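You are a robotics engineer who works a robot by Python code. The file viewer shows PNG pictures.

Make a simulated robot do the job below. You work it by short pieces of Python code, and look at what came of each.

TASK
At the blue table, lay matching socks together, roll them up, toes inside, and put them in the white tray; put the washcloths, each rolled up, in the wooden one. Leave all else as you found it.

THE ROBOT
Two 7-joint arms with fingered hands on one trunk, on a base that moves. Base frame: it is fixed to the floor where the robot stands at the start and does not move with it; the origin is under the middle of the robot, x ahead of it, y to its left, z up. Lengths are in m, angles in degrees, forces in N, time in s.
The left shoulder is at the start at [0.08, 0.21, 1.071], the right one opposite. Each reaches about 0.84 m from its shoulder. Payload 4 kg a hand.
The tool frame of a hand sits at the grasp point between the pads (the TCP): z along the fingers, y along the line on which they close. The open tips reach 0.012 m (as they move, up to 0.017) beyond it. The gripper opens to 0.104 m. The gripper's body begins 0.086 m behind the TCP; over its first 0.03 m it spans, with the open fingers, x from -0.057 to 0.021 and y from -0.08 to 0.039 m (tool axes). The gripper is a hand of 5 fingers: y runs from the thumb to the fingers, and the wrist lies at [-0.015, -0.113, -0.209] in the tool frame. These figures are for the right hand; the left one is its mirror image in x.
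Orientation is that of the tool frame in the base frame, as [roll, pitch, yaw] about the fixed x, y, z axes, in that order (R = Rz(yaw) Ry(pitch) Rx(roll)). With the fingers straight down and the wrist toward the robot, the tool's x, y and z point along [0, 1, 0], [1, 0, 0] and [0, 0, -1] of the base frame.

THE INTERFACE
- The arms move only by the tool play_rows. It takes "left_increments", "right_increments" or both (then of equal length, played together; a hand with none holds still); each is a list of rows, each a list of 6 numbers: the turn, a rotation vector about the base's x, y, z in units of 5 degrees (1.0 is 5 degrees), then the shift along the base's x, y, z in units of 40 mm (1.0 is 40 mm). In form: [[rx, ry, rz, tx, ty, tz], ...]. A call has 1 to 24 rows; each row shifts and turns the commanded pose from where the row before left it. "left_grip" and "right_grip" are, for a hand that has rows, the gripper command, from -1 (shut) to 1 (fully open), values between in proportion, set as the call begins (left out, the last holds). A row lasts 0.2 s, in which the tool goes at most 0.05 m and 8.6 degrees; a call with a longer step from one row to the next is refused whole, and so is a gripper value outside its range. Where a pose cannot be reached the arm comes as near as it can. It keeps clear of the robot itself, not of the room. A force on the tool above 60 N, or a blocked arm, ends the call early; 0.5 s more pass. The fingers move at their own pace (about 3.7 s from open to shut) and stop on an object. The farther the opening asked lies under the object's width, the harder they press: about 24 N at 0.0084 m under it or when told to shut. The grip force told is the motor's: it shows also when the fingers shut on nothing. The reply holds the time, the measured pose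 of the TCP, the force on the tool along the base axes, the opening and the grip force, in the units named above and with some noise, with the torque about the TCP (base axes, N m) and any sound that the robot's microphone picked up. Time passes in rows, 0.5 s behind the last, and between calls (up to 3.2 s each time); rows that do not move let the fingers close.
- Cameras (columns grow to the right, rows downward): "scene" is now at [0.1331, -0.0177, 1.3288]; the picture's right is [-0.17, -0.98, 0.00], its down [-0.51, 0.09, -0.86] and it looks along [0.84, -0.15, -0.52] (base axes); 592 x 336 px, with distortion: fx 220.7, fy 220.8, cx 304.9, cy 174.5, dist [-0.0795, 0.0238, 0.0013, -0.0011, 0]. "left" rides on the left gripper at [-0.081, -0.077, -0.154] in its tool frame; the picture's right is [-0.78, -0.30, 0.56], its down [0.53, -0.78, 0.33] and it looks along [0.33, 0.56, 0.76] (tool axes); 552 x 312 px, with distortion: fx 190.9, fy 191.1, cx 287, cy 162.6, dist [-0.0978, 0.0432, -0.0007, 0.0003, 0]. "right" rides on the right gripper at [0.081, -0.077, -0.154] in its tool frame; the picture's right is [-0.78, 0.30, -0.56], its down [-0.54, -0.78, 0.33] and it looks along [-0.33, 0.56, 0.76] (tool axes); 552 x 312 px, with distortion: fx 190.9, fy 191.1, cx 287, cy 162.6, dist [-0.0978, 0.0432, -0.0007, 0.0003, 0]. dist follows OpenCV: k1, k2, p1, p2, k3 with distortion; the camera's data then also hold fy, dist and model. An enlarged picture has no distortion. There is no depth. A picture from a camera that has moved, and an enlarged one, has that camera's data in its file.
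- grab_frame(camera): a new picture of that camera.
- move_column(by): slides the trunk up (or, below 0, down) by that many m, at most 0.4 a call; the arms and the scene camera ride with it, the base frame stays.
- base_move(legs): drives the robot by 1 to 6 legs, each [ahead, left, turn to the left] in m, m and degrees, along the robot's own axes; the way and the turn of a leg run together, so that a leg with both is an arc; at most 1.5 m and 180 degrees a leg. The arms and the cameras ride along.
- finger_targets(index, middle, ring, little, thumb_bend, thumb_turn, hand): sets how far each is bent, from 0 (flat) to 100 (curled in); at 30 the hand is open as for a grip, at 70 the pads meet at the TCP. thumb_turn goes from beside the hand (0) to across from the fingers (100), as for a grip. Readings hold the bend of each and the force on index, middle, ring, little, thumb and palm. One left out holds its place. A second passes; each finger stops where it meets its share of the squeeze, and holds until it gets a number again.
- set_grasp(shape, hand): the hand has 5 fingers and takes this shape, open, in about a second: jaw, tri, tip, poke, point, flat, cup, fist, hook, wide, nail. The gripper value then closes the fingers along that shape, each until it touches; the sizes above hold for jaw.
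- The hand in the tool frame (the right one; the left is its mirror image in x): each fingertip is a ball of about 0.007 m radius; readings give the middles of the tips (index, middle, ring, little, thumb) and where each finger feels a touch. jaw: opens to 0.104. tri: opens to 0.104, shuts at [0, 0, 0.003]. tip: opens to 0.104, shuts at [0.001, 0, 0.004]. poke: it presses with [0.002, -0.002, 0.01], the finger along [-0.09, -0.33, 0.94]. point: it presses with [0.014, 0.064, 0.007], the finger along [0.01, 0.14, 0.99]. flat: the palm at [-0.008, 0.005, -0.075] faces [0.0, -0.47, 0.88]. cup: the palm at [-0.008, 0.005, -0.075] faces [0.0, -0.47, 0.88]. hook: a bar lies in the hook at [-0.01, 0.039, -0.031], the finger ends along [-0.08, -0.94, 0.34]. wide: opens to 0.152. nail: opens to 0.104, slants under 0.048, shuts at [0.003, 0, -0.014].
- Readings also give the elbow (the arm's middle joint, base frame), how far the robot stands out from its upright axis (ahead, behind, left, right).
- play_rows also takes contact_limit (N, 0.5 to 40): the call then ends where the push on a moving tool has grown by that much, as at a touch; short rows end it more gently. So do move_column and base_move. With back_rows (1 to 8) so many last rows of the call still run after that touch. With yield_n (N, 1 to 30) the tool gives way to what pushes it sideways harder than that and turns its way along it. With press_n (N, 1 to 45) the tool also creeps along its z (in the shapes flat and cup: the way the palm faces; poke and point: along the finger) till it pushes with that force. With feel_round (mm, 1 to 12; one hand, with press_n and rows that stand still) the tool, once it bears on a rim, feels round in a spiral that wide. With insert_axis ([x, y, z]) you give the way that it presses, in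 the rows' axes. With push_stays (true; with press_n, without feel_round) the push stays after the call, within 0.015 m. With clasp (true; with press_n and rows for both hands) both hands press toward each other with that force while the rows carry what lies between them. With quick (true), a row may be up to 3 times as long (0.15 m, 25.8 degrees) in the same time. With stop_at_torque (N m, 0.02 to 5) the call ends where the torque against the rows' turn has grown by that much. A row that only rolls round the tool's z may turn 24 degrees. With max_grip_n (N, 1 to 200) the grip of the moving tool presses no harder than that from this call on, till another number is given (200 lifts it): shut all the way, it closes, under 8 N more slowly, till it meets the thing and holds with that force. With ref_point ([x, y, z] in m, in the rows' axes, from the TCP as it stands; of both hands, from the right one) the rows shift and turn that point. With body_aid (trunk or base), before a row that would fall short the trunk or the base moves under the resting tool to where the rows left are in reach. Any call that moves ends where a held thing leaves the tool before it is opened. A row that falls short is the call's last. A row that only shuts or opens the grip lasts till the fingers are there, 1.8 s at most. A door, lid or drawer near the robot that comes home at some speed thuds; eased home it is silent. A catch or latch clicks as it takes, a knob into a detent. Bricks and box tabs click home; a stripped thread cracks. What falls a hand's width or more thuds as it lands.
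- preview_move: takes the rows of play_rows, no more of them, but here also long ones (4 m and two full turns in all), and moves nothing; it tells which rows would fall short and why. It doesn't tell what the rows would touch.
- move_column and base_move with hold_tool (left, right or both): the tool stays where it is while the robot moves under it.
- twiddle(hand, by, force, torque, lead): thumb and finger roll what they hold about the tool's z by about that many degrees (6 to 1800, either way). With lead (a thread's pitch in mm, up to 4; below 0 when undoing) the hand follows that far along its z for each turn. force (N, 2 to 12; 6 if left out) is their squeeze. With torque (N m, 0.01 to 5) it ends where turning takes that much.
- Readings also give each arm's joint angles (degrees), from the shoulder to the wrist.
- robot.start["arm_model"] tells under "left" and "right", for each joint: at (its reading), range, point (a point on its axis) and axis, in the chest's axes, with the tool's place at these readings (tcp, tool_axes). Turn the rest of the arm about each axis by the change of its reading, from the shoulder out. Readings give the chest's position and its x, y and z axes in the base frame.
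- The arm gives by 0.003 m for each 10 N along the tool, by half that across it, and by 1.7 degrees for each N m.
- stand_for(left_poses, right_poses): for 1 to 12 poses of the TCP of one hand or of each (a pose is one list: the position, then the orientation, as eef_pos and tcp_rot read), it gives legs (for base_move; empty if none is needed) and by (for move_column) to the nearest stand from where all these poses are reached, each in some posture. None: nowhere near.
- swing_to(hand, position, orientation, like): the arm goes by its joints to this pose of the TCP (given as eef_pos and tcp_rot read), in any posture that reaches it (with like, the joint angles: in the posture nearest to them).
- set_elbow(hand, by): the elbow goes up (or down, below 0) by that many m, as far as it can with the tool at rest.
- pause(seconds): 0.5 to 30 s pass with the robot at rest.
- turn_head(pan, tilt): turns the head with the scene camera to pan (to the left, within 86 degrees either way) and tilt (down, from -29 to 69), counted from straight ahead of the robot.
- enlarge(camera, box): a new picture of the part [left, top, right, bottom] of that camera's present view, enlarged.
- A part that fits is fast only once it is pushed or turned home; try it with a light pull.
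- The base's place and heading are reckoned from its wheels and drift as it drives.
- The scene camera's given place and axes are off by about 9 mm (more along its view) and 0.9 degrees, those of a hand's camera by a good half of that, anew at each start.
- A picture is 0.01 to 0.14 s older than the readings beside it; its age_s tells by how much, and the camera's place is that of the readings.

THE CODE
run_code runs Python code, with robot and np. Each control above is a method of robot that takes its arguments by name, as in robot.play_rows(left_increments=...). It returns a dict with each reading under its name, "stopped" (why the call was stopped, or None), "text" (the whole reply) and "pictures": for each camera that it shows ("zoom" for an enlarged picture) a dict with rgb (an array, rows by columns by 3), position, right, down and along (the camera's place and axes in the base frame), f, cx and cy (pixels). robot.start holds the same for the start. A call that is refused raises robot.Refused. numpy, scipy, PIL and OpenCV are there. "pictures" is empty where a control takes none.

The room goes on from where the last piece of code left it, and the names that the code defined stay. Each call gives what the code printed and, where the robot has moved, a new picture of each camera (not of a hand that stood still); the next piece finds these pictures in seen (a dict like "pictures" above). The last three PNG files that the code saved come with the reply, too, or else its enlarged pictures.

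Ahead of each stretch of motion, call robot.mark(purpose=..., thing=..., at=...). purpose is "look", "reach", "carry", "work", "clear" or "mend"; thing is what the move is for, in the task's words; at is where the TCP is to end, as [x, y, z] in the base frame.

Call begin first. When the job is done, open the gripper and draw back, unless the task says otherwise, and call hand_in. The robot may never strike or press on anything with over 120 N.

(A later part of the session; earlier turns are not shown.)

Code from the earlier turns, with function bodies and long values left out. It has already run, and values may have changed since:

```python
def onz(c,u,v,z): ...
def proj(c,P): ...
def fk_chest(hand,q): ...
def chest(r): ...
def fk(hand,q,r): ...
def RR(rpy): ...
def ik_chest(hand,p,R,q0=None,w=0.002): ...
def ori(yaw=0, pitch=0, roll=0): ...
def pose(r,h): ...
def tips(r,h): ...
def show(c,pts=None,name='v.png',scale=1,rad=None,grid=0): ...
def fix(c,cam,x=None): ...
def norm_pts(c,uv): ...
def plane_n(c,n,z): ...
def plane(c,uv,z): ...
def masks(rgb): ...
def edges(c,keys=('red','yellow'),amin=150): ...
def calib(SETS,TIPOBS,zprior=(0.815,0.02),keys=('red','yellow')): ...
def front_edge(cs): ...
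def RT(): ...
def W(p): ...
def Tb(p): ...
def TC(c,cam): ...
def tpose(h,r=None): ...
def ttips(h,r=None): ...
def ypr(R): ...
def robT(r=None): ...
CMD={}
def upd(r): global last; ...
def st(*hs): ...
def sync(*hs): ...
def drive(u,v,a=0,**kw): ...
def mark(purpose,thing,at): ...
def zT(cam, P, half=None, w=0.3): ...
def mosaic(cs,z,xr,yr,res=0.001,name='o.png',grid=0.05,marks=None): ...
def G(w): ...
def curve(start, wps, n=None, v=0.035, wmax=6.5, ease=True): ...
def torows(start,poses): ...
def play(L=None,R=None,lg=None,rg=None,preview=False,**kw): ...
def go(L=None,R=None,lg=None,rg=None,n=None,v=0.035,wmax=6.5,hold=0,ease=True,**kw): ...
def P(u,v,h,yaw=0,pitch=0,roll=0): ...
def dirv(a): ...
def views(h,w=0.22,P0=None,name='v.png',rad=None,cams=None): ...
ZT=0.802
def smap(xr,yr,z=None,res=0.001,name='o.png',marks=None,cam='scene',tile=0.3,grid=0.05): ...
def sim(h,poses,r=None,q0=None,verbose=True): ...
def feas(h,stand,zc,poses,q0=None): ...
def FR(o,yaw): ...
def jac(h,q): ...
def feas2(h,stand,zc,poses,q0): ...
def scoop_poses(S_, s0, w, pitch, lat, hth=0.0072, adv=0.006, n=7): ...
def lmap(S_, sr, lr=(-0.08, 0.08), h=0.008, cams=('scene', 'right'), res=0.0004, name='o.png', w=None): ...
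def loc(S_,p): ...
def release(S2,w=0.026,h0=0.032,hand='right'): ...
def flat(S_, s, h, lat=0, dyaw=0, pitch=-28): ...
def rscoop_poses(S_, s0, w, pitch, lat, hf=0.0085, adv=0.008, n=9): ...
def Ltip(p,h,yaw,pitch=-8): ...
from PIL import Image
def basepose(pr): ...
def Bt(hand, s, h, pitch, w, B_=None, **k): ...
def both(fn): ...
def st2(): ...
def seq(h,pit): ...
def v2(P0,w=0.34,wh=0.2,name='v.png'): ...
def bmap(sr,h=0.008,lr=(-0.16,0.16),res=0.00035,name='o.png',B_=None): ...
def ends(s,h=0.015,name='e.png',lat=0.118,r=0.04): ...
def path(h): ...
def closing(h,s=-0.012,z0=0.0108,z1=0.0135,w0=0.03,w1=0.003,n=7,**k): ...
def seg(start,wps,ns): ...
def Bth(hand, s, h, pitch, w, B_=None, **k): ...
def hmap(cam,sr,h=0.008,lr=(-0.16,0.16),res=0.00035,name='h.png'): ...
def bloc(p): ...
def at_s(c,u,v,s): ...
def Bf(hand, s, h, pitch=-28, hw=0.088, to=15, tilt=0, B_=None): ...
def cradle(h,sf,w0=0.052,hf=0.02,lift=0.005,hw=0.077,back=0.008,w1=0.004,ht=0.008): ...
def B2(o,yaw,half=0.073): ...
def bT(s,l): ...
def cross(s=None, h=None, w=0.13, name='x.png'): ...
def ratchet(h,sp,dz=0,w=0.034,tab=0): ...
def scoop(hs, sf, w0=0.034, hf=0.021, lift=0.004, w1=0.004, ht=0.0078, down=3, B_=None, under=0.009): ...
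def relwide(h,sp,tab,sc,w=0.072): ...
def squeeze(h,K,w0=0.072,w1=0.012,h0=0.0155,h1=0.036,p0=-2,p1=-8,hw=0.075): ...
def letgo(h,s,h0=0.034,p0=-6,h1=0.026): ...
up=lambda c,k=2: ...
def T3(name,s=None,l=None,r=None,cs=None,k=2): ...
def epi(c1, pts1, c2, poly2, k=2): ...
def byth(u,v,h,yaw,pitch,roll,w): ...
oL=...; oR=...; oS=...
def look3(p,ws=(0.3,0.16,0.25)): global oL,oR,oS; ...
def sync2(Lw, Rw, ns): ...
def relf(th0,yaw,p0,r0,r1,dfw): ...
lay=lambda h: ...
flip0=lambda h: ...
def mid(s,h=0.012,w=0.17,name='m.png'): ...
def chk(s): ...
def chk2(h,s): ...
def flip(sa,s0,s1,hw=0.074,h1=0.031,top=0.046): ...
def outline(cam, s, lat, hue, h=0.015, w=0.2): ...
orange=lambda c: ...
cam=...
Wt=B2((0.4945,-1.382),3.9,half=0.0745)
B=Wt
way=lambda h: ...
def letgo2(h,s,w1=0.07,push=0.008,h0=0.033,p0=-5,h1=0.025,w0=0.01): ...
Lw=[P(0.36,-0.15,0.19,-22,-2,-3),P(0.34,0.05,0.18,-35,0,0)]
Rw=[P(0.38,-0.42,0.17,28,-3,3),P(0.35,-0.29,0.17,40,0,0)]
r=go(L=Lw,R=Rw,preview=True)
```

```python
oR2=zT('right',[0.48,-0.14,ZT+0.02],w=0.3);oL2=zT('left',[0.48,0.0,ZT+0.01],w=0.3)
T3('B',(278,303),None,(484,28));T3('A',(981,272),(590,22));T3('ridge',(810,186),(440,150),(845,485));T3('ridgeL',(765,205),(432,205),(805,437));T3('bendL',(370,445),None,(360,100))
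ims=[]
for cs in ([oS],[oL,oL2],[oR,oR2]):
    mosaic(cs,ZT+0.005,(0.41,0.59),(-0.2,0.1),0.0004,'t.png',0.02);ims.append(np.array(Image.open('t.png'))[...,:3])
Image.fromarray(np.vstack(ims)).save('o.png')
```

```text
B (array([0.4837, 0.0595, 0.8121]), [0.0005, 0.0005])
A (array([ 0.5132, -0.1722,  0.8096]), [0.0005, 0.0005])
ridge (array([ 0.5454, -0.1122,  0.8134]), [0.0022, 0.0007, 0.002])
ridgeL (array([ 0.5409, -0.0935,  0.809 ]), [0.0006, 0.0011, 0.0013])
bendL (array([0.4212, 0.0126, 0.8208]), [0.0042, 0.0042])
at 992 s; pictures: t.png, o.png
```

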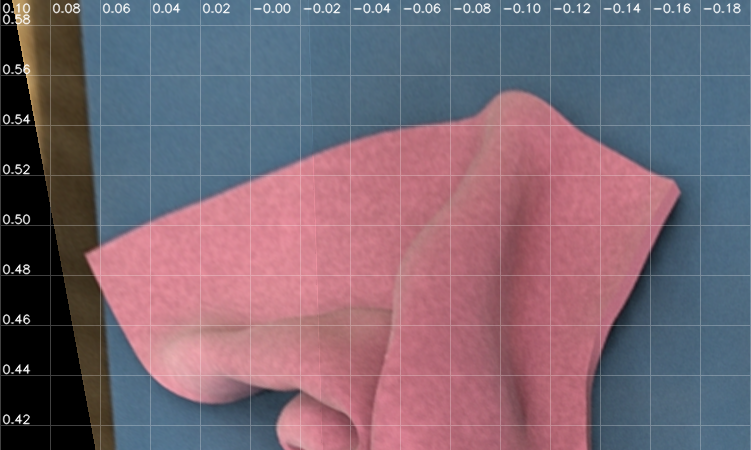

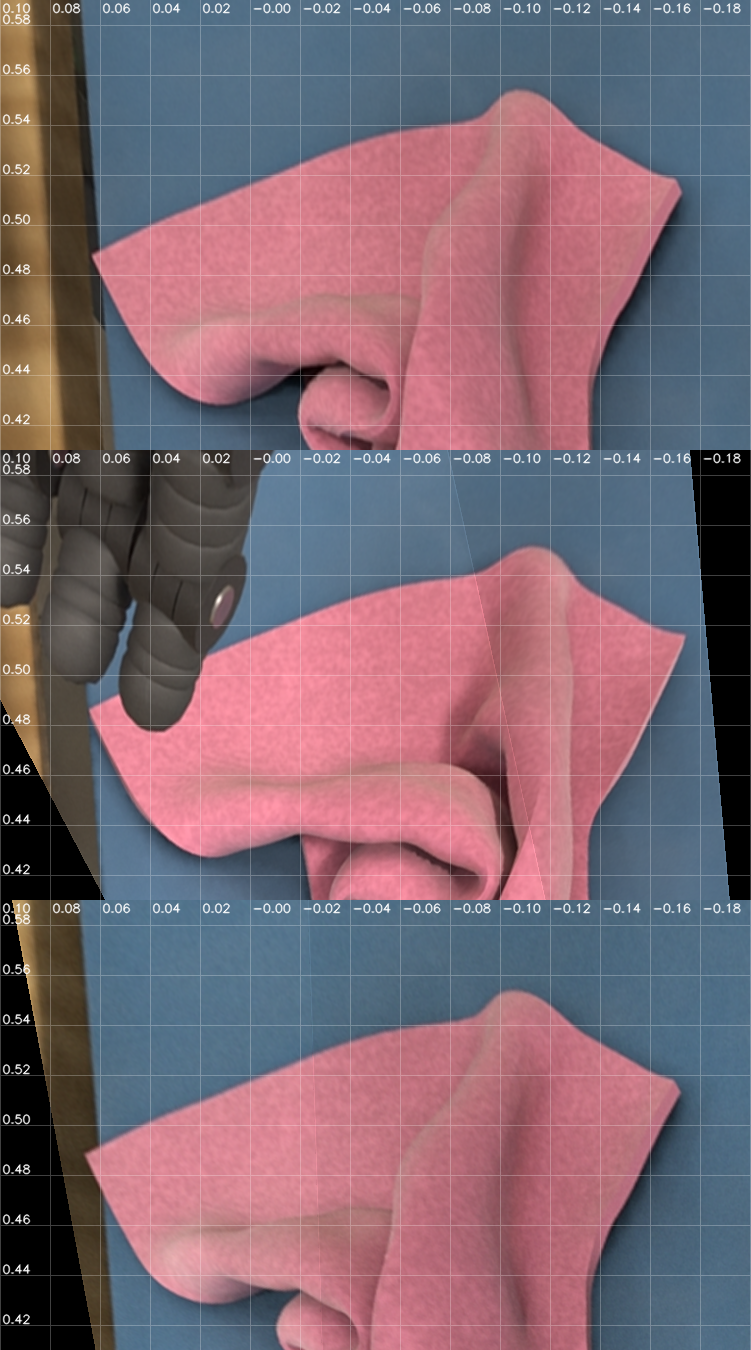

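```python
Lw=[P(0.45,-0.08,0.10,-20,0,-5),P(0.484,-0.134,0.04,-14,2,-5),P(0.484,-0.134,0.0135,-14,2,-5)]
Rw=[P(0.35,-0.42,0.16,22,0,3),P(0.36,-0.54,0.14,5,0,6),P(0.36,-0.56,0.135,2,0,7)]
k=sync2(Lw,Rw,[6,4,3])
r=play(**k,preview=True)
if 'every row is in reach' in r['text']:
    mark('reach','pink washcloth',Lw[-1][0]);play(**k,lg=G(0.05));st2()
    look3([0.48,-0.13,ZT+0.01],(0.3,0.2,0.3))
```

```text
every row is in reach
left fingertips at the last pose, as now bent (base frame): [[1.126, -0.123, 0.811], [1.127, -0.106, 0.81], [1.13, -0.089, 0.812], [1.134, -0.073, 0.823], [1.079, -0.113, 0.813]]
right fingertips at the last pose, as now bent (base frame): [[1.066, -0.544, 0.934], [1.07, -0.56, 0.932], [1.073, -0.576, 0.934], [1.078, -0.592, 0.944], [1.021, -0.559, 0.934]]
left p [ 0.4845 -0.134   0.8155] ypr [-14.    1.7  -5.2] w 0.0503 gf 0.1 F [-1.0, -1.2, 2.7] ff [0.0, 0.0, 0.0, 0.1, 0.0, 0.0] elb [ 0.09 -0.05  1.04] q [15, 62, -45, 30, 53, -50, -16] tipz [0.009  0.0081 0.0102 0.021  0.0119]
right p [ 0.3603 -0.56    0.9365] ypr [2.1 0.  6.8] w 0.0342 gf 0.1 F [-0.9, 0.8, 0.4] ff [0.1, 0.0, 0.0, 0.1, 0.0, 0.0] elb [ 0.05 -0.8   1.25] q [54, 99, -110, 94, 69, -40, 59] tipz [0.1308 0.1292 0.1309 0.1417 0.1318]
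at 996 s; pictures: scene, right, left, e.png, l.png, r.png
```

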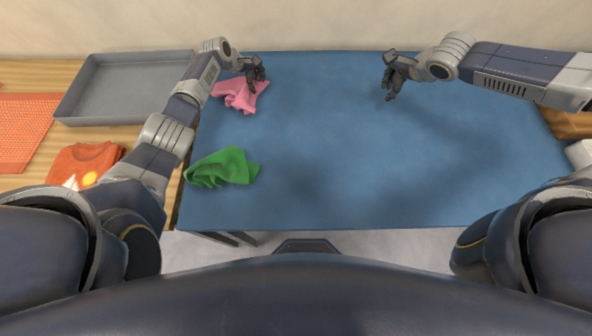

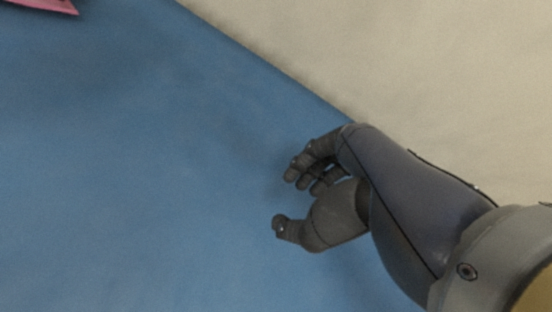

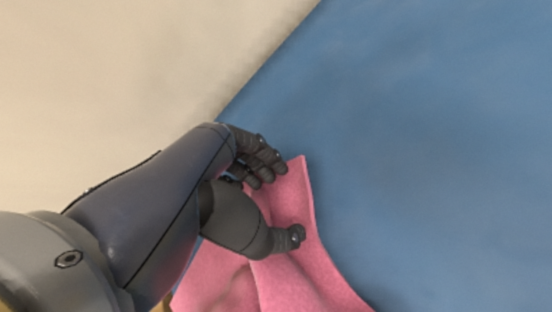

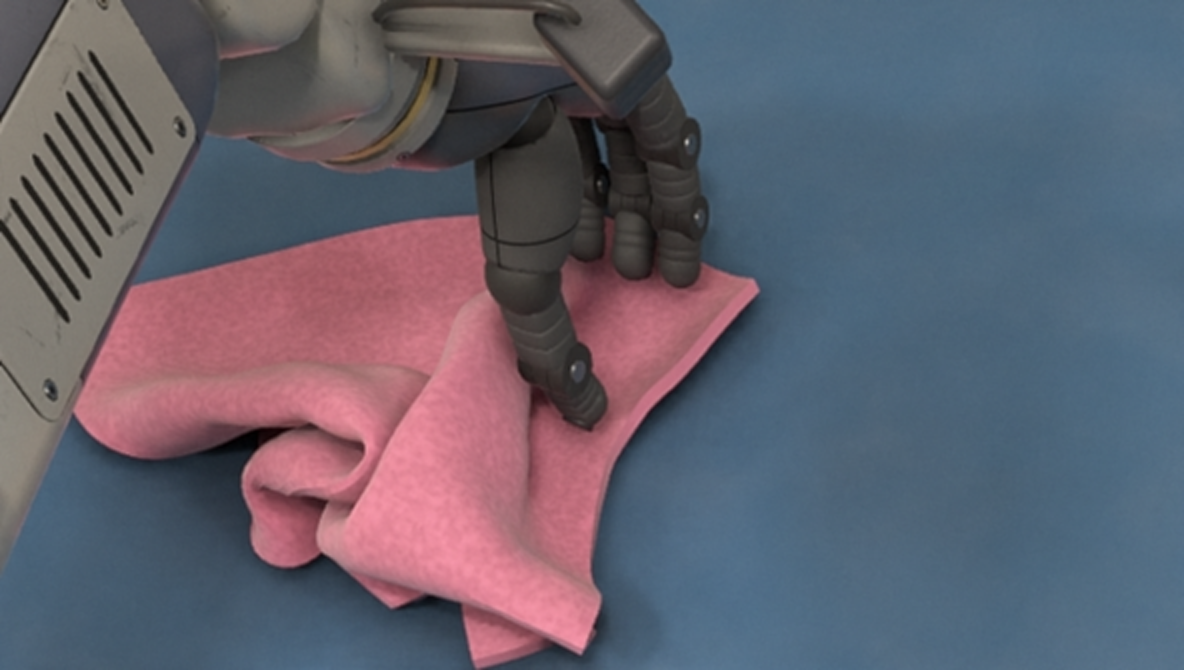

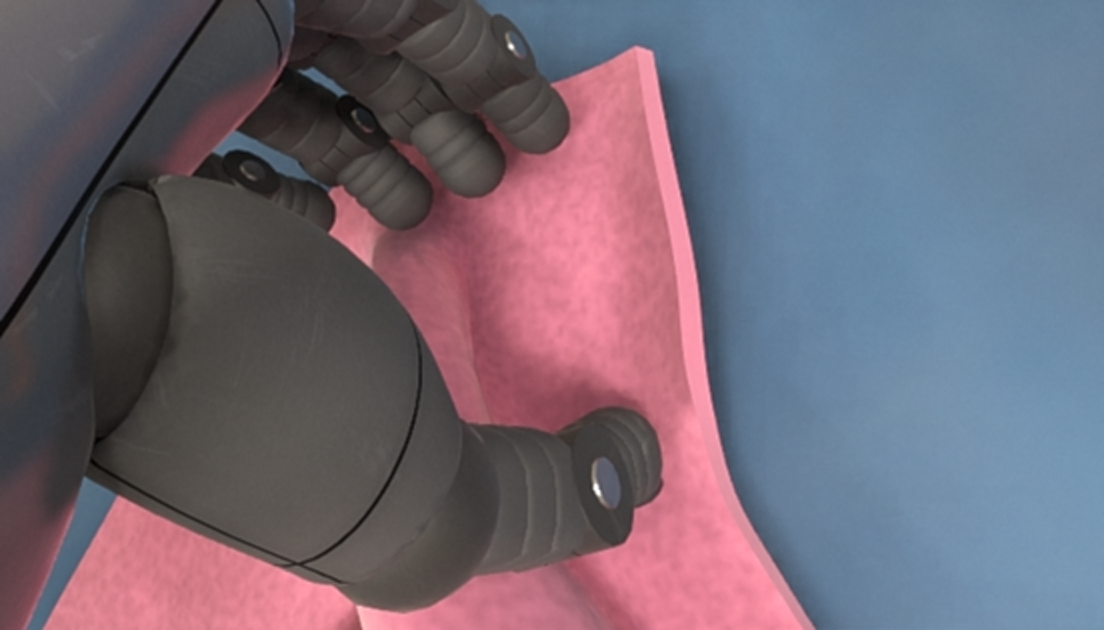

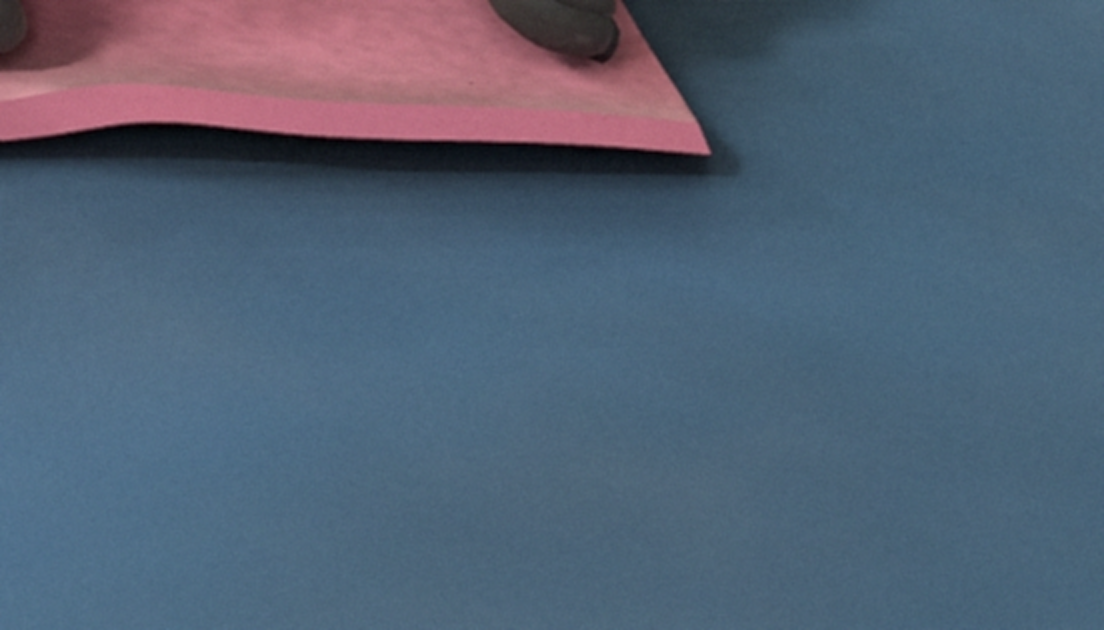

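```python
mark('carry','pink washcloth',P(0.418,-0.36,0.012)[0])
play(L=[P(0.484,-0.134,0.0118,-14,0,-5)]+curve(P(0.484,-0.134,0.0118,-14,0,-5),[P(0.418,-0.36,0.0118,-12,0,-5)],12))
st2()
mark('reach','pink washcloth',P(0.405,-0.2,0.06)[0])
go(L=[P(0.418,-0.355,0.05,-10,0,-5),P(0.41,-0.27,0.075,2,0,-6),P(0.40,-0.205,0.06,14,0,-7)],lg=G(0.026),v=0.03)
st2()
look3([0.42,-0.29,ZT+0.01],(0.34,0.3,0.34))
ims=[]
for cs in ([oS],[oL]):
    mosaic(cs,ZT+0.005,(0.33,0.53),(-0.44,-0.12),0.0004,'t.png',0.02);ims.append(np.array(Image.open('t.png'))[...,:3])
Image.fromarray(np.vstack(ims)).save('o.png');import os;os.remove('t.png')
```

```text
left p [ 0.4173 -0.36    0.8142] ypr [-12.   -0.3  -5.1] w 0.0505 gf 0.0 F [-0.2, 0.5, 2.2] ff [0.1, 0.0, 0.1, 0.0, 0.1, 0.1] elb [ 0.08 -0.11  1.01] q [0, 52, -54, 53, 27, -54, 31] tipz [0.0088 0.0068 0.0101 0.0209 0.0095]
right p [ 0.3603 -0.5599  0.9367] ypr [2.1 0.  6.8] w 0.0342 gf 0.1 F [-0.7, 0.3, 0.8] ff [0.0, 0.0, 0.0, 0.1, 0.0, 0.0] elb [ 0.05 -0.8   1.25] q [54, 99, -110, 94, 69, -40, 59] tipz [0.131  0.1294 0.1311 0.1419 0.132 ]
left p [ 0.3992 -0.2049  0.862 ] ypr [13.9 -0.1 -7.3] w 0.0272 gf 0.0 F [0.2, -2.0, 0.3] ff [0.0, 0.0, 0.0, 0.0, 0.0, 0.0] elb [ 0.03 -0.04  0.98] q [21, 46, -53, 75, 16, -72, 46] tipz [0.0561 0.0544 0.0562 0.0666 0.0568]
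right p [ 0.3605 -0.5596  0.9367] ypr [2.1 0.  6.8] w 0.0342 gf 0.0 F [-0.5, 0.3, 0.8] ff [0.0, 0.0, 0.1, 0.1, 0.1, 0.0] elb [ 0.05 -0.8   1.25] q [54, 99, -110, 94, 69, -40, 59] tipz [0.131  0.1294 0.1311 0.1419 0.132 ]
at 1001 s; pictures: scene, left, l.png, r.png, o.png
```

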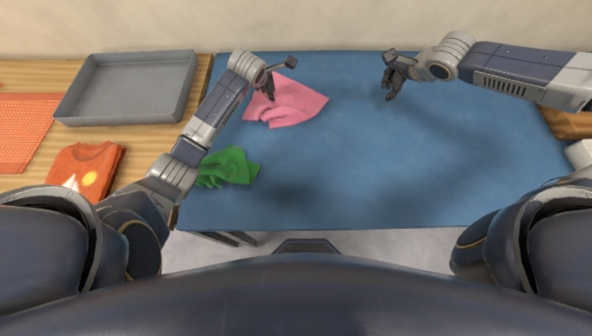

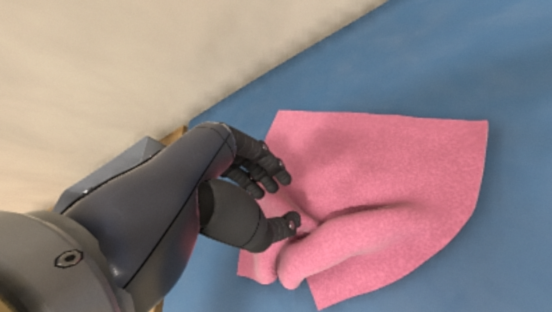

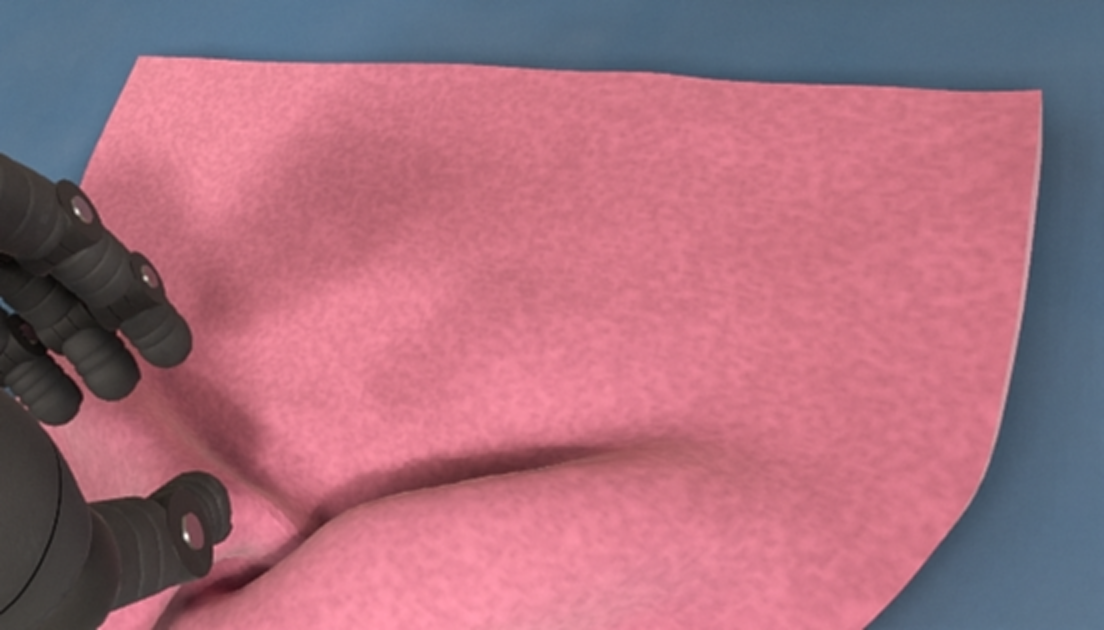

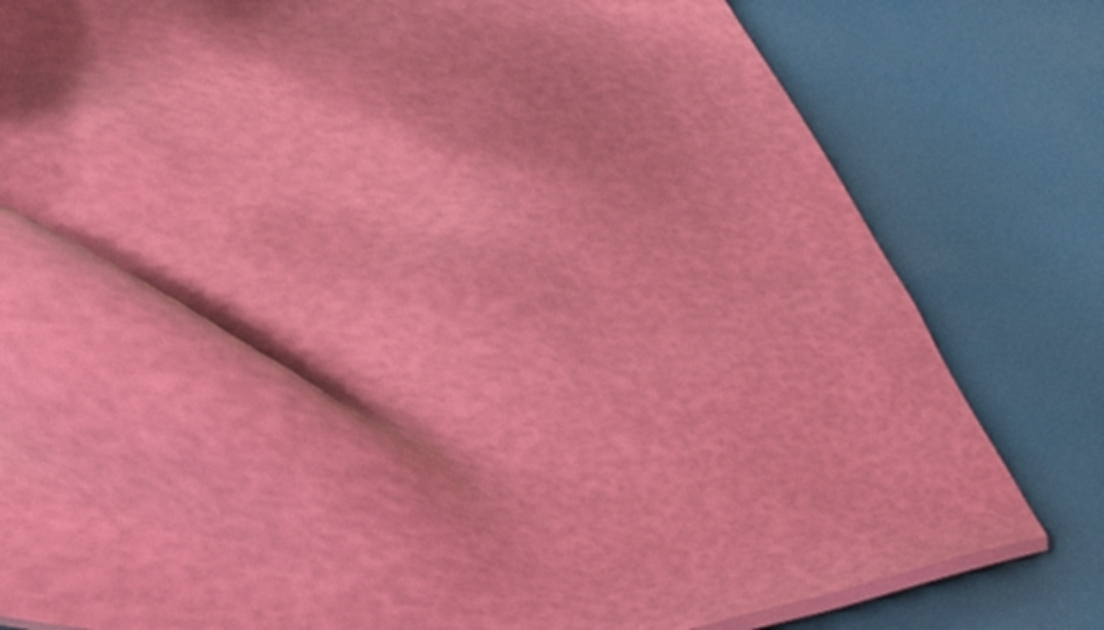

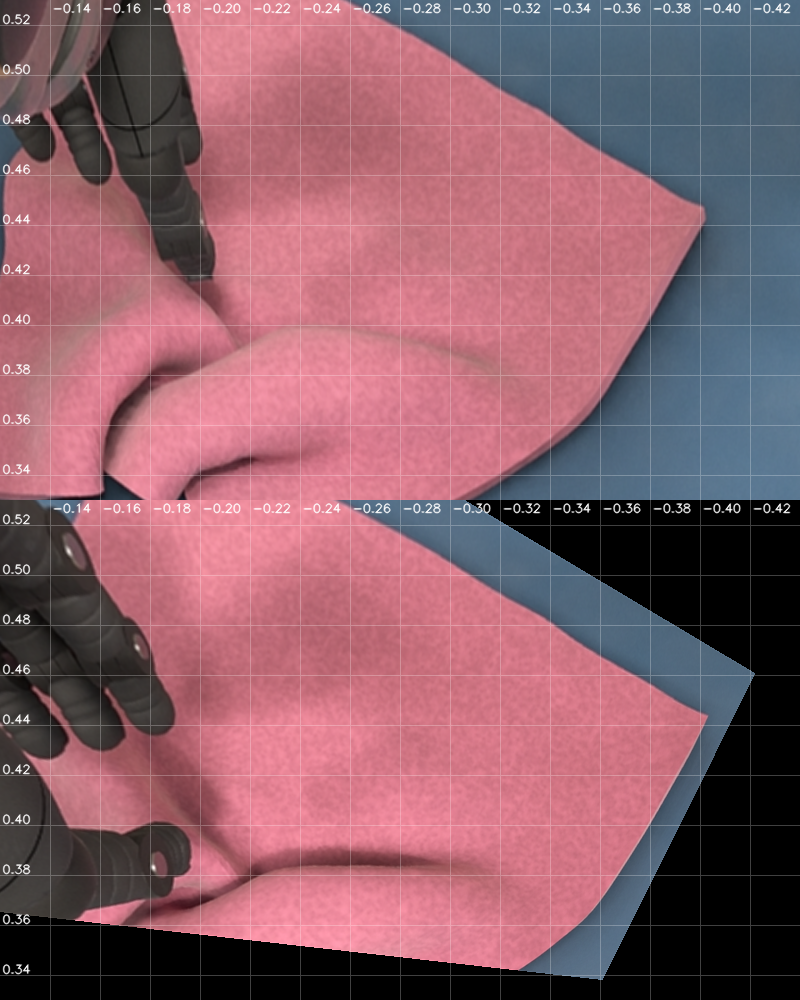

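```python
pB=onz(oL,140/2,57/2,ZT+0.004);pA=onz(oL,1042/2,91/2,ZT+0.004);pA2=onz(oR,1047/2,535/2,ZT+0.004)
print(pA,pA2,pB,np.linalg.norm(pA-pB))
def edgeframe(pA,pB):
    m=(pA+pB)/2;d=pB-pA;yaw=np.degrees(np.arctan2(d[1],d[0]))-90;print(m,yaw);return B2((m[0],m[1]),yaw),yaw
C,yw=edgeframe(pA,pB)
Lw=[P(0.46,-0.195,0.06,-15,-2,-7),Bt('left',-0.0175,0.03,-3,0.03,C)]
Rw=[P(0.39,-0.44,0.09,-8,-2,7),Bt('right',-0.0175,0.03,-3,0.03,C)]
k=sync2(Lw,Rw,[6,5])
r=play(**k,preview=True)
for h,K_ in (('left','L'),('right','R')): _=sim(h,k[K_]+[Bt(h,-0.0175,0.007,-2,0.03,C)],verbose=False);q,e,a,pts=_[-1];print(q.round(),e,a,pts[3].round(2))
```

```text
[ 0.4438 -0.4036  0.806 ] [ 0.4452 -0.3985  0.806 ] [ 0.573  -0.1801  0.806 ] 0.2582313917206412
[ 0.5084 -0.2919  0.806 ] -30.029400658707743
left hand would fall short: row 11 (row 11: joint 4 at its end (1 is at the shoulder); short by 0.011 m and 4.0 degrees; the last pose is in reach with the trunk moved by -0.1 m; with body_aid the robot looks for a place from which the rows are in reach)
left fingertips at the last pose, as now bent (base frame): [[1.155, -0.201, 0.833], [1.164, -0.186, 0.831], [1.173, -0.172, 0.833], [1.183, -0.159, 0.843], [1.123, -0.174, 0.831]]
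right fingertips at the last pose, as now bent (base frame): [[1.111, -0.319, 0.833], [1.109, -0.336, 0.831], [1.106, -0.352, 0.833], [1.104, -0.368, 0.843], [1.064, -0.316, 0.83]]
[  1.  71. -34.   3.  72. -51. -59.] 0.01858646212010048 2.3908920314970996 [ 0.12 -0.11  1.09]
[   0.   76. -109.   49.   48.  -57.   98.] 2.184618672319142e-05 0.0013129074340023647 [ 0.17 -0.57  1.13]
at 1001 s; pictures: scene
```

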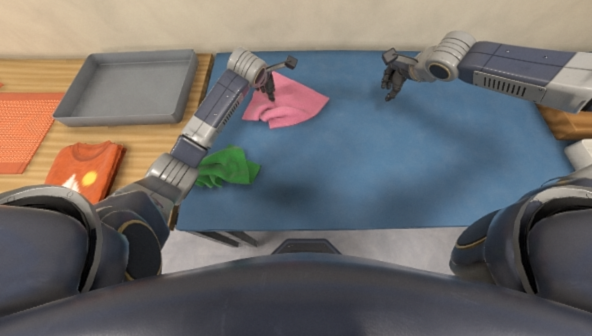

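```python
kw={'left':dict(to=-4,le=5),'right':dict(to=20,le=9)}
Lw=[P(0.46,-0.195,0.06,-8,-2,-6),Bt('left',-0.0175,0.03,-3,0.03,C,**kw['left']),Bt('left',-0.0175,0.0068,-2,0.03,C,**kw['left'])]
Rw=[P(0.39,-0.44,0.09,-4,-2,8),Bt('right',-0.0175,0.03,-3,0.03,C,**kw['right']),Bt('right',-0.0175,0.0072,-2,0.03,C,**kw['right'])]
k=sync2(Lw,Rw,[5,5,3])
r=play(**k,preview=True)
print(np.linalg.norm(cam('left',Lw[-1])-cam('right',Rw[-1])) if callable(cam) else cam)
camp=lambda h,p:p[0]+p[1]@np.array([-0.081 if h=='left' else 0.081,-0.077,-0.154])
print(np.linalg.norm(camp('left',Lw[-1])-camp('right',Rw[-1])),np.linalg.norm(camp('left',C('left',0,0))-camp('right',C('right',0,0))))
```

```text
every row is in reach
left fingertips at the last pose, as now bent (base frame): [[1.158, -0.197, 0.809], [1.163, -0.18, 0.808], [1.169, -0.164, 0.81], [1.175, -0.149, 0.821], [1.121, -0.179, 0.808]]
right fingertips at the last pose, as now bent (base frame): [[1.112, -0.315, 0.81], [1.112, -0.332, 0.807], [1.112, -0.348, 0.809], [1.113, -0.365, 0.819], [1.064, -0.32, 0.808]]
right
0.050772386454524164 0.05135764707846898
at 1001 s; pictures: scene
```

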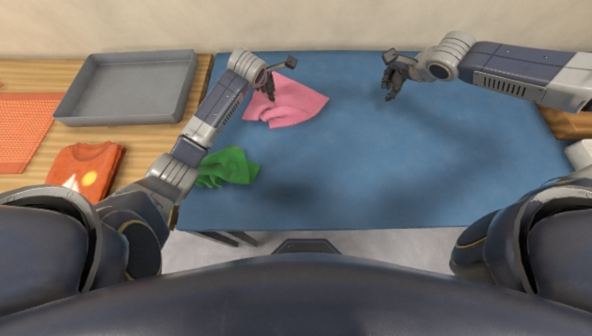

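```python
CLOTH='pink washcloth'
mark('reach',CLOTH,Rw[-1][0]);play(**k,lg=G(0.03),rg=G(0.03));st2()
B=B2((0.218,-0.39),3.3)
mark('work',CLOTH,B('right',0.215,0.25)[0])
play(**both(lambda h:[CMD[h]]*7),lg=-1,rg=-1,max_grip_n=9)
st2()
M=B2((0.45,-0.33),-13)
way=lambda h:[C(h,-0.045,0.05,-2,**kw[h]),M(h,-0.005,0.16,0),B(h,0.212,0.255,0)]
play(**sync2(way('left'),way('right'),[3,5,6]))
st2()
look3(B('left',0.215,0.17,hw=0)[0],(0.5,0.36,0.36))
```

```text
left p [ 0.5117 -0.2077  0.8138] ypr [-26.   -2.1  -5.2] w 0.0309 gf 0.0 F [-1.1, -1.2, 4.4] ff [0.0, 0.0, 0.0, 0.1, 0.0, 0.1] elb [ 0.12 -0.11  1.08] q [0, 70, -38, 6, 66, -44, -40] tipz [0.0086 0.0086 0.0104 0.021  0.0078]
right p [ 0.4388 -0.3342  0.8151] ypr [-10.1  -2.1   8.1] w 0.0314 gf 0.2 F [-1.0, 1.4, 6.2] ff [0.1, 0.0, 0.0, 0.1, 0.0, 0.1] elb [ 0.16 -0.59  1.14] q [5, 77, -109, 54, 47, -50, 91] tipz [0.0118 0.0093 0.0103 0.0195 0.0086]
left p [ 0.5121 -0.2086  0.8147] ypr [-26.   -2.2  -5.2] w 0.0 gf 9.3 F [-0.6, -1.5, 6.0] ff [0.0, 0.0, 0.0, 0.0, 0.1, 0.0] elb [ 0.12 -0.11  1.08] q [0, 70, -38, 6, 66, -44, -40] tipz [0.0079 0.0077 0.01   0.0209 0.0082]
right p [ 0.4389 -0.3337  0.8157] ypr [-10.1  -2.1   8.2] w 0.0 gf 9.4 F [-0.4, 2.9, 7.0] ff [0.0, 0.1, 0.1, 0.0, 0.0, 0.0] elb [ 0.16 -0.59  1.14] q [5, 77, -109, 54, 47, -50, 91] tipz [0.0096 0.0086 0.0094 0.0193 0.01  ]
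left p [ 0.4254 -0.3053  1.0571] ypr [-6.7  0.1 -7.3] w 0.0 gf 8.6 F [-1.7, -0.6, 0.4] ff [0.0, 0.1, 0.0, 0.0, 0.0, 0.0] elb [ 0.13 -0.07  1.12] q [9, 76, -51, 66, 43, -83, 34] tipz [0.2504 0.2496 0.2514 0.2616 0.251 ]
right p [ 0.4342 -0.4503  1.0568] ypr [13.2 -0.1  6.8] w 0.0 gf 8.9 F [-0.5, 2.4, -0.1] ff [0.1, 0.0, 0.0, 0.0, 0.1, 0.0] elb [ 0.12 -0.73  1.25] q [34, 100, -90, 72, 85, -58, 35] tipz [0.2503 0.2498 0.2518 0.2614 0.2504]
at 1014 s; pictures: scene, right, left, e.png, l.png, r.png
```

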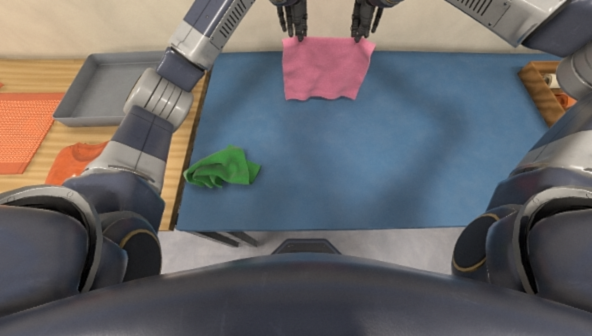

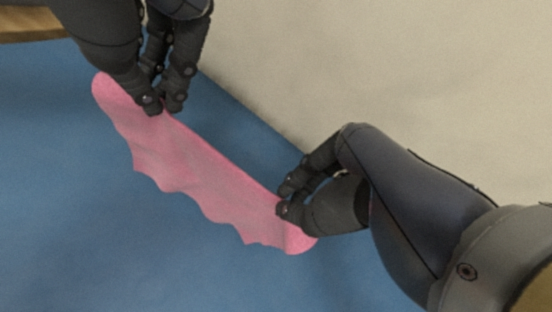

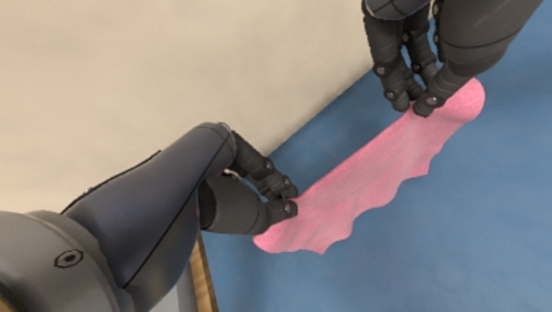

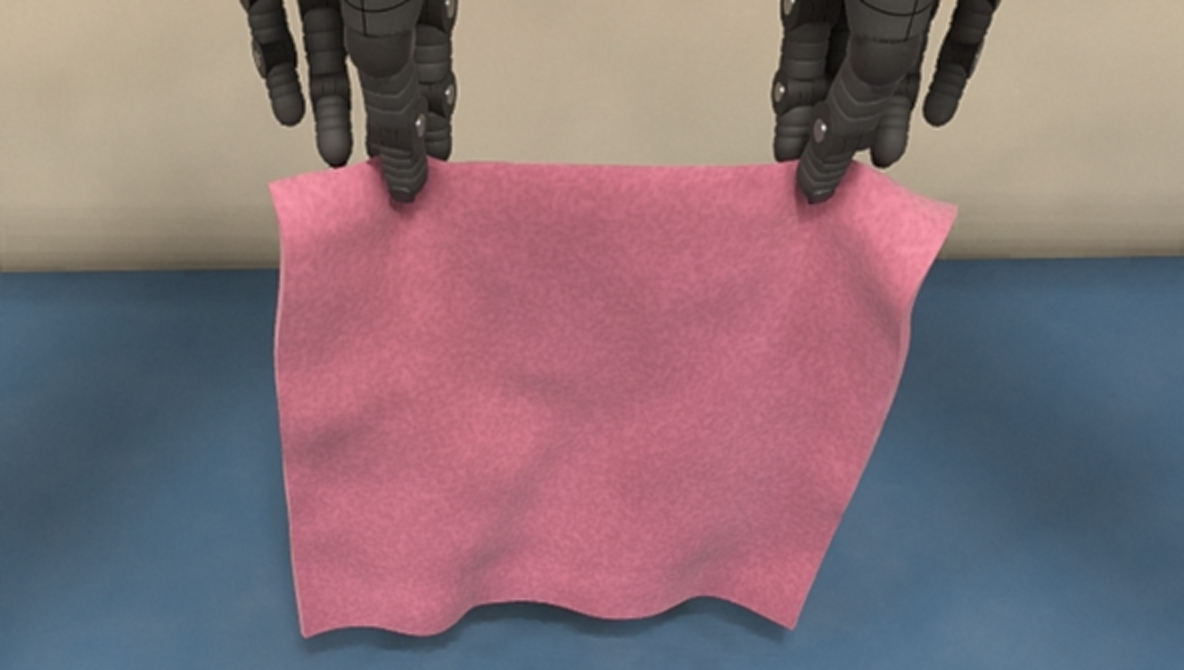

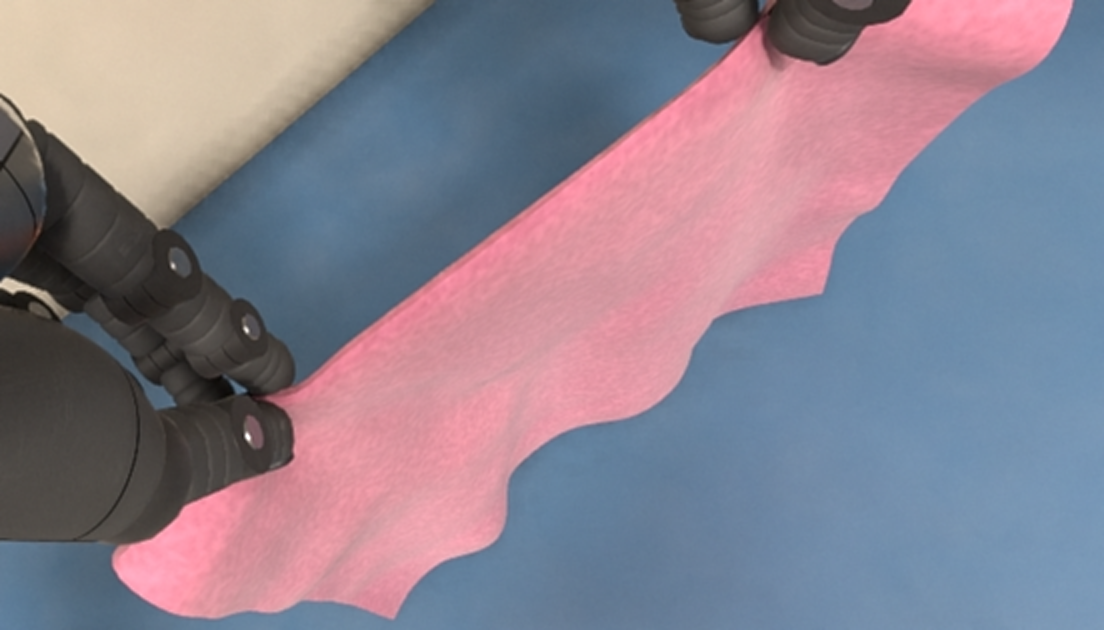

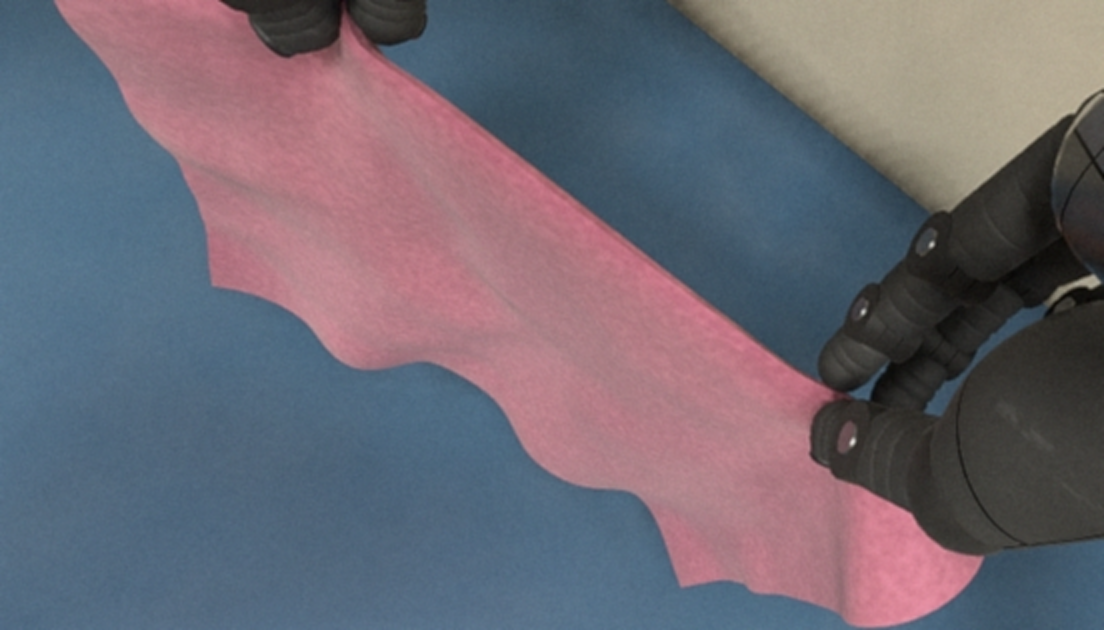

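```python
lay=lambda h:[B(h,0.206,0.226,0),B(h,0.165,0.188,0),B(h,0.092,0.125,4),B(h,0.035,0.07,16),B(h,0.022,0.055,22,hw=0.074)]
flip0=lambda h:[B(h,0.03,0.054,38,hw=0.074),B(h,0.044,0.049,50,hw=0.0745),B(h,0.062,0.04,52,hw=0.075),B(h,0.074,0.029,52,hw=0.075)]
k=sync2(lay('left')+flip0('left'),lay('right')+flip0('right'),[2,2,4,3,2,3,2,2,2])
r=play(**k,preview=True)
if 'every row is in reach' in r['text']:
    mark('work',CLOTH,B('right',0.074,0.029)[0]);play(**k);chk(0.068)
```

```text
every row is in reach
left fingertips at the last pose, as now bent (base frame): [[0.937, -0.327, 0.826], [0.932, -0.31, 0.824], [0.925, -0.293, 0.828], [0.929, -0.275, 0.832], [0.927, -0.322, 0.837]]
right fingertips at the last pose, as now bent (base frame): [[0.966, -0.459, 0.824], [0.967, -0.476, 0.823], [0.967, -0.493, 0.828], [0.978, -0.509, 0.832], [0.957, -0.466, 0.837]]
left p [ 0.288  -0.3105  0.8309] ypr [  3.3  52.1 -12.6] w 0.0 gf 8.6 F [-0.3, -1.2, 1.1] ff [0.0, 0.1, 0.1, 0.0, 0.0, 0.1] elb [ 0.1  -0.11  1.04] q [1, 61, -50, 38, 58, -96, 37] tipz [0.0246 0.0223 0.0254 0.03   0.0342]
right p [ 0.2962 -0.4592  0.8308] ypr [ 3.2 52.  12.4] w 0.0 gf 9.1 F [-1.7, 2.5, 0.2] ff [0.1, 0.0, 0.1, 0.0, 0.0, 0.1] elb [ 0.14 -0.67  1.13] q [21, 77, -101, 46, 103, -82, 32] tipz [0.0232 0.0212 0.0263 0.0299 0.0347]
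at 1020 s; pictures: scene, right, left, m.png, o.png, e.png
```

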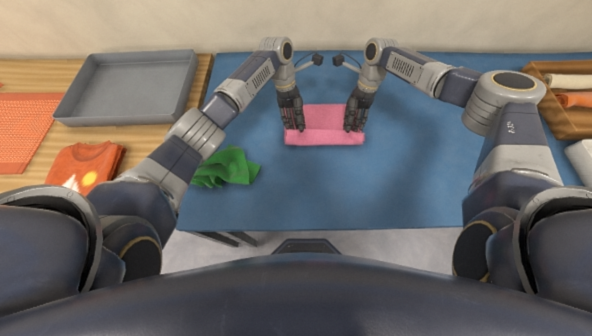

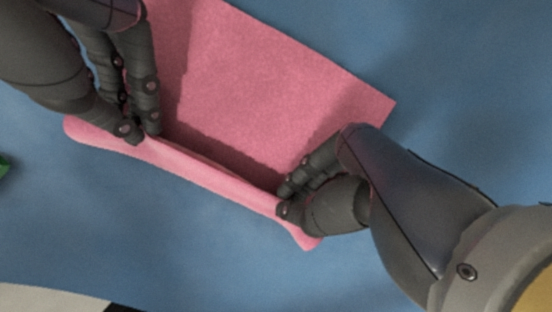

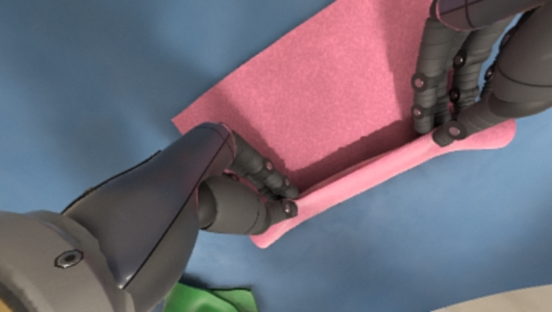

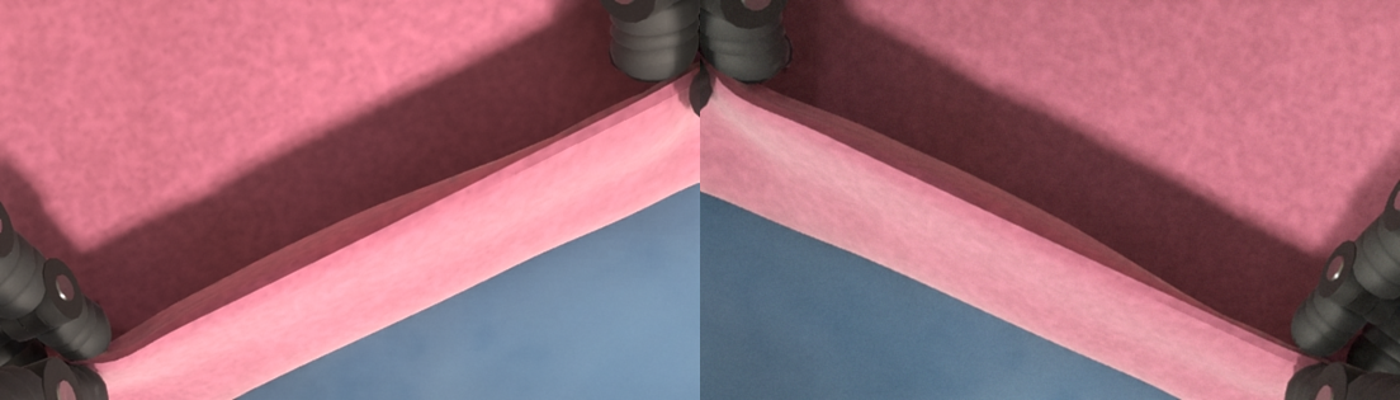

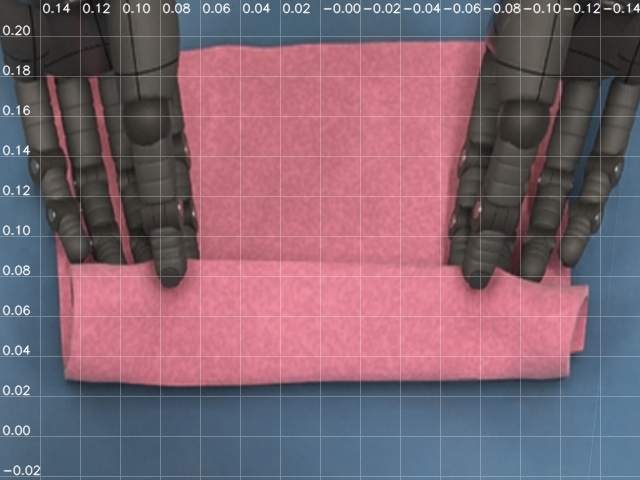

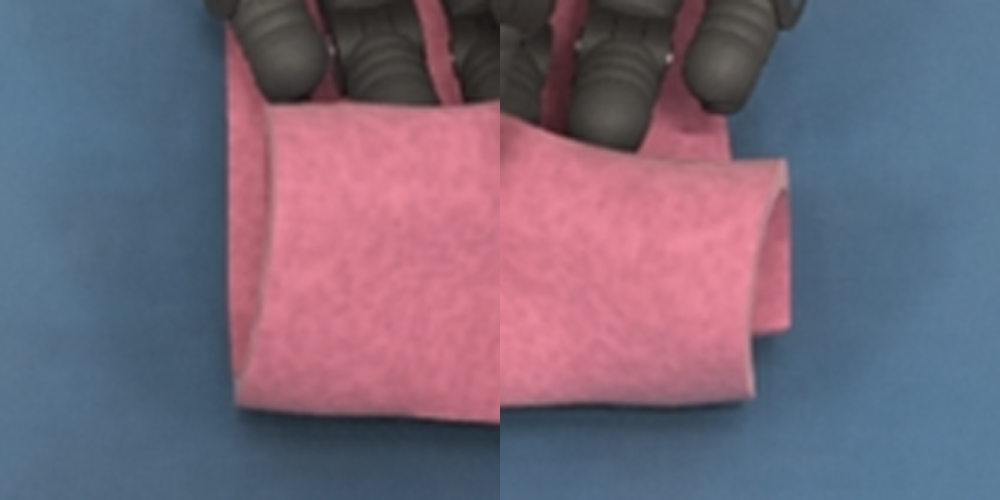

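```python
mark('work',CLOTH,B('left',0.04,0.036)[0])
ratchet('left',0.074,dz=0.002,tab=0.004,w=0.038)
chk2('left',0.05)
```

```text
left p [ 0.2471 -0.3149  0.8437] ypr [-6.6 -8.9 -5.7] w 0.0389 gf 0.1 F [-0.1, -0.1, 0.5] ff [0.0, 0.0, 0.0, 0.0, 0.0, 0.1] elb [-0.07 -0.04  0.93] q [39, 27, -86, 106, 0, -69, 47] tipz [0.0417 0.0404 0.0425 0.0539 0.0346]
right p [ 0.2965 -0.4596  0.8308] ypr [ 3.2 51.8 12.4] w 0.0 gf 8.7 F [-0.6, 0.9, -0.7] ff [0.0, 0.0, 0.1, 0.0, 0.0, 0.1] elb [ 0.14 -0.67  1.13] q [21, 77, -101, 46, 103, -82, 32] tipz [0.0232 0.0212 0.0263 0.0299 0.0347]
at 1023 s; pictures: scene, left, o.png, h.png, x.png
```

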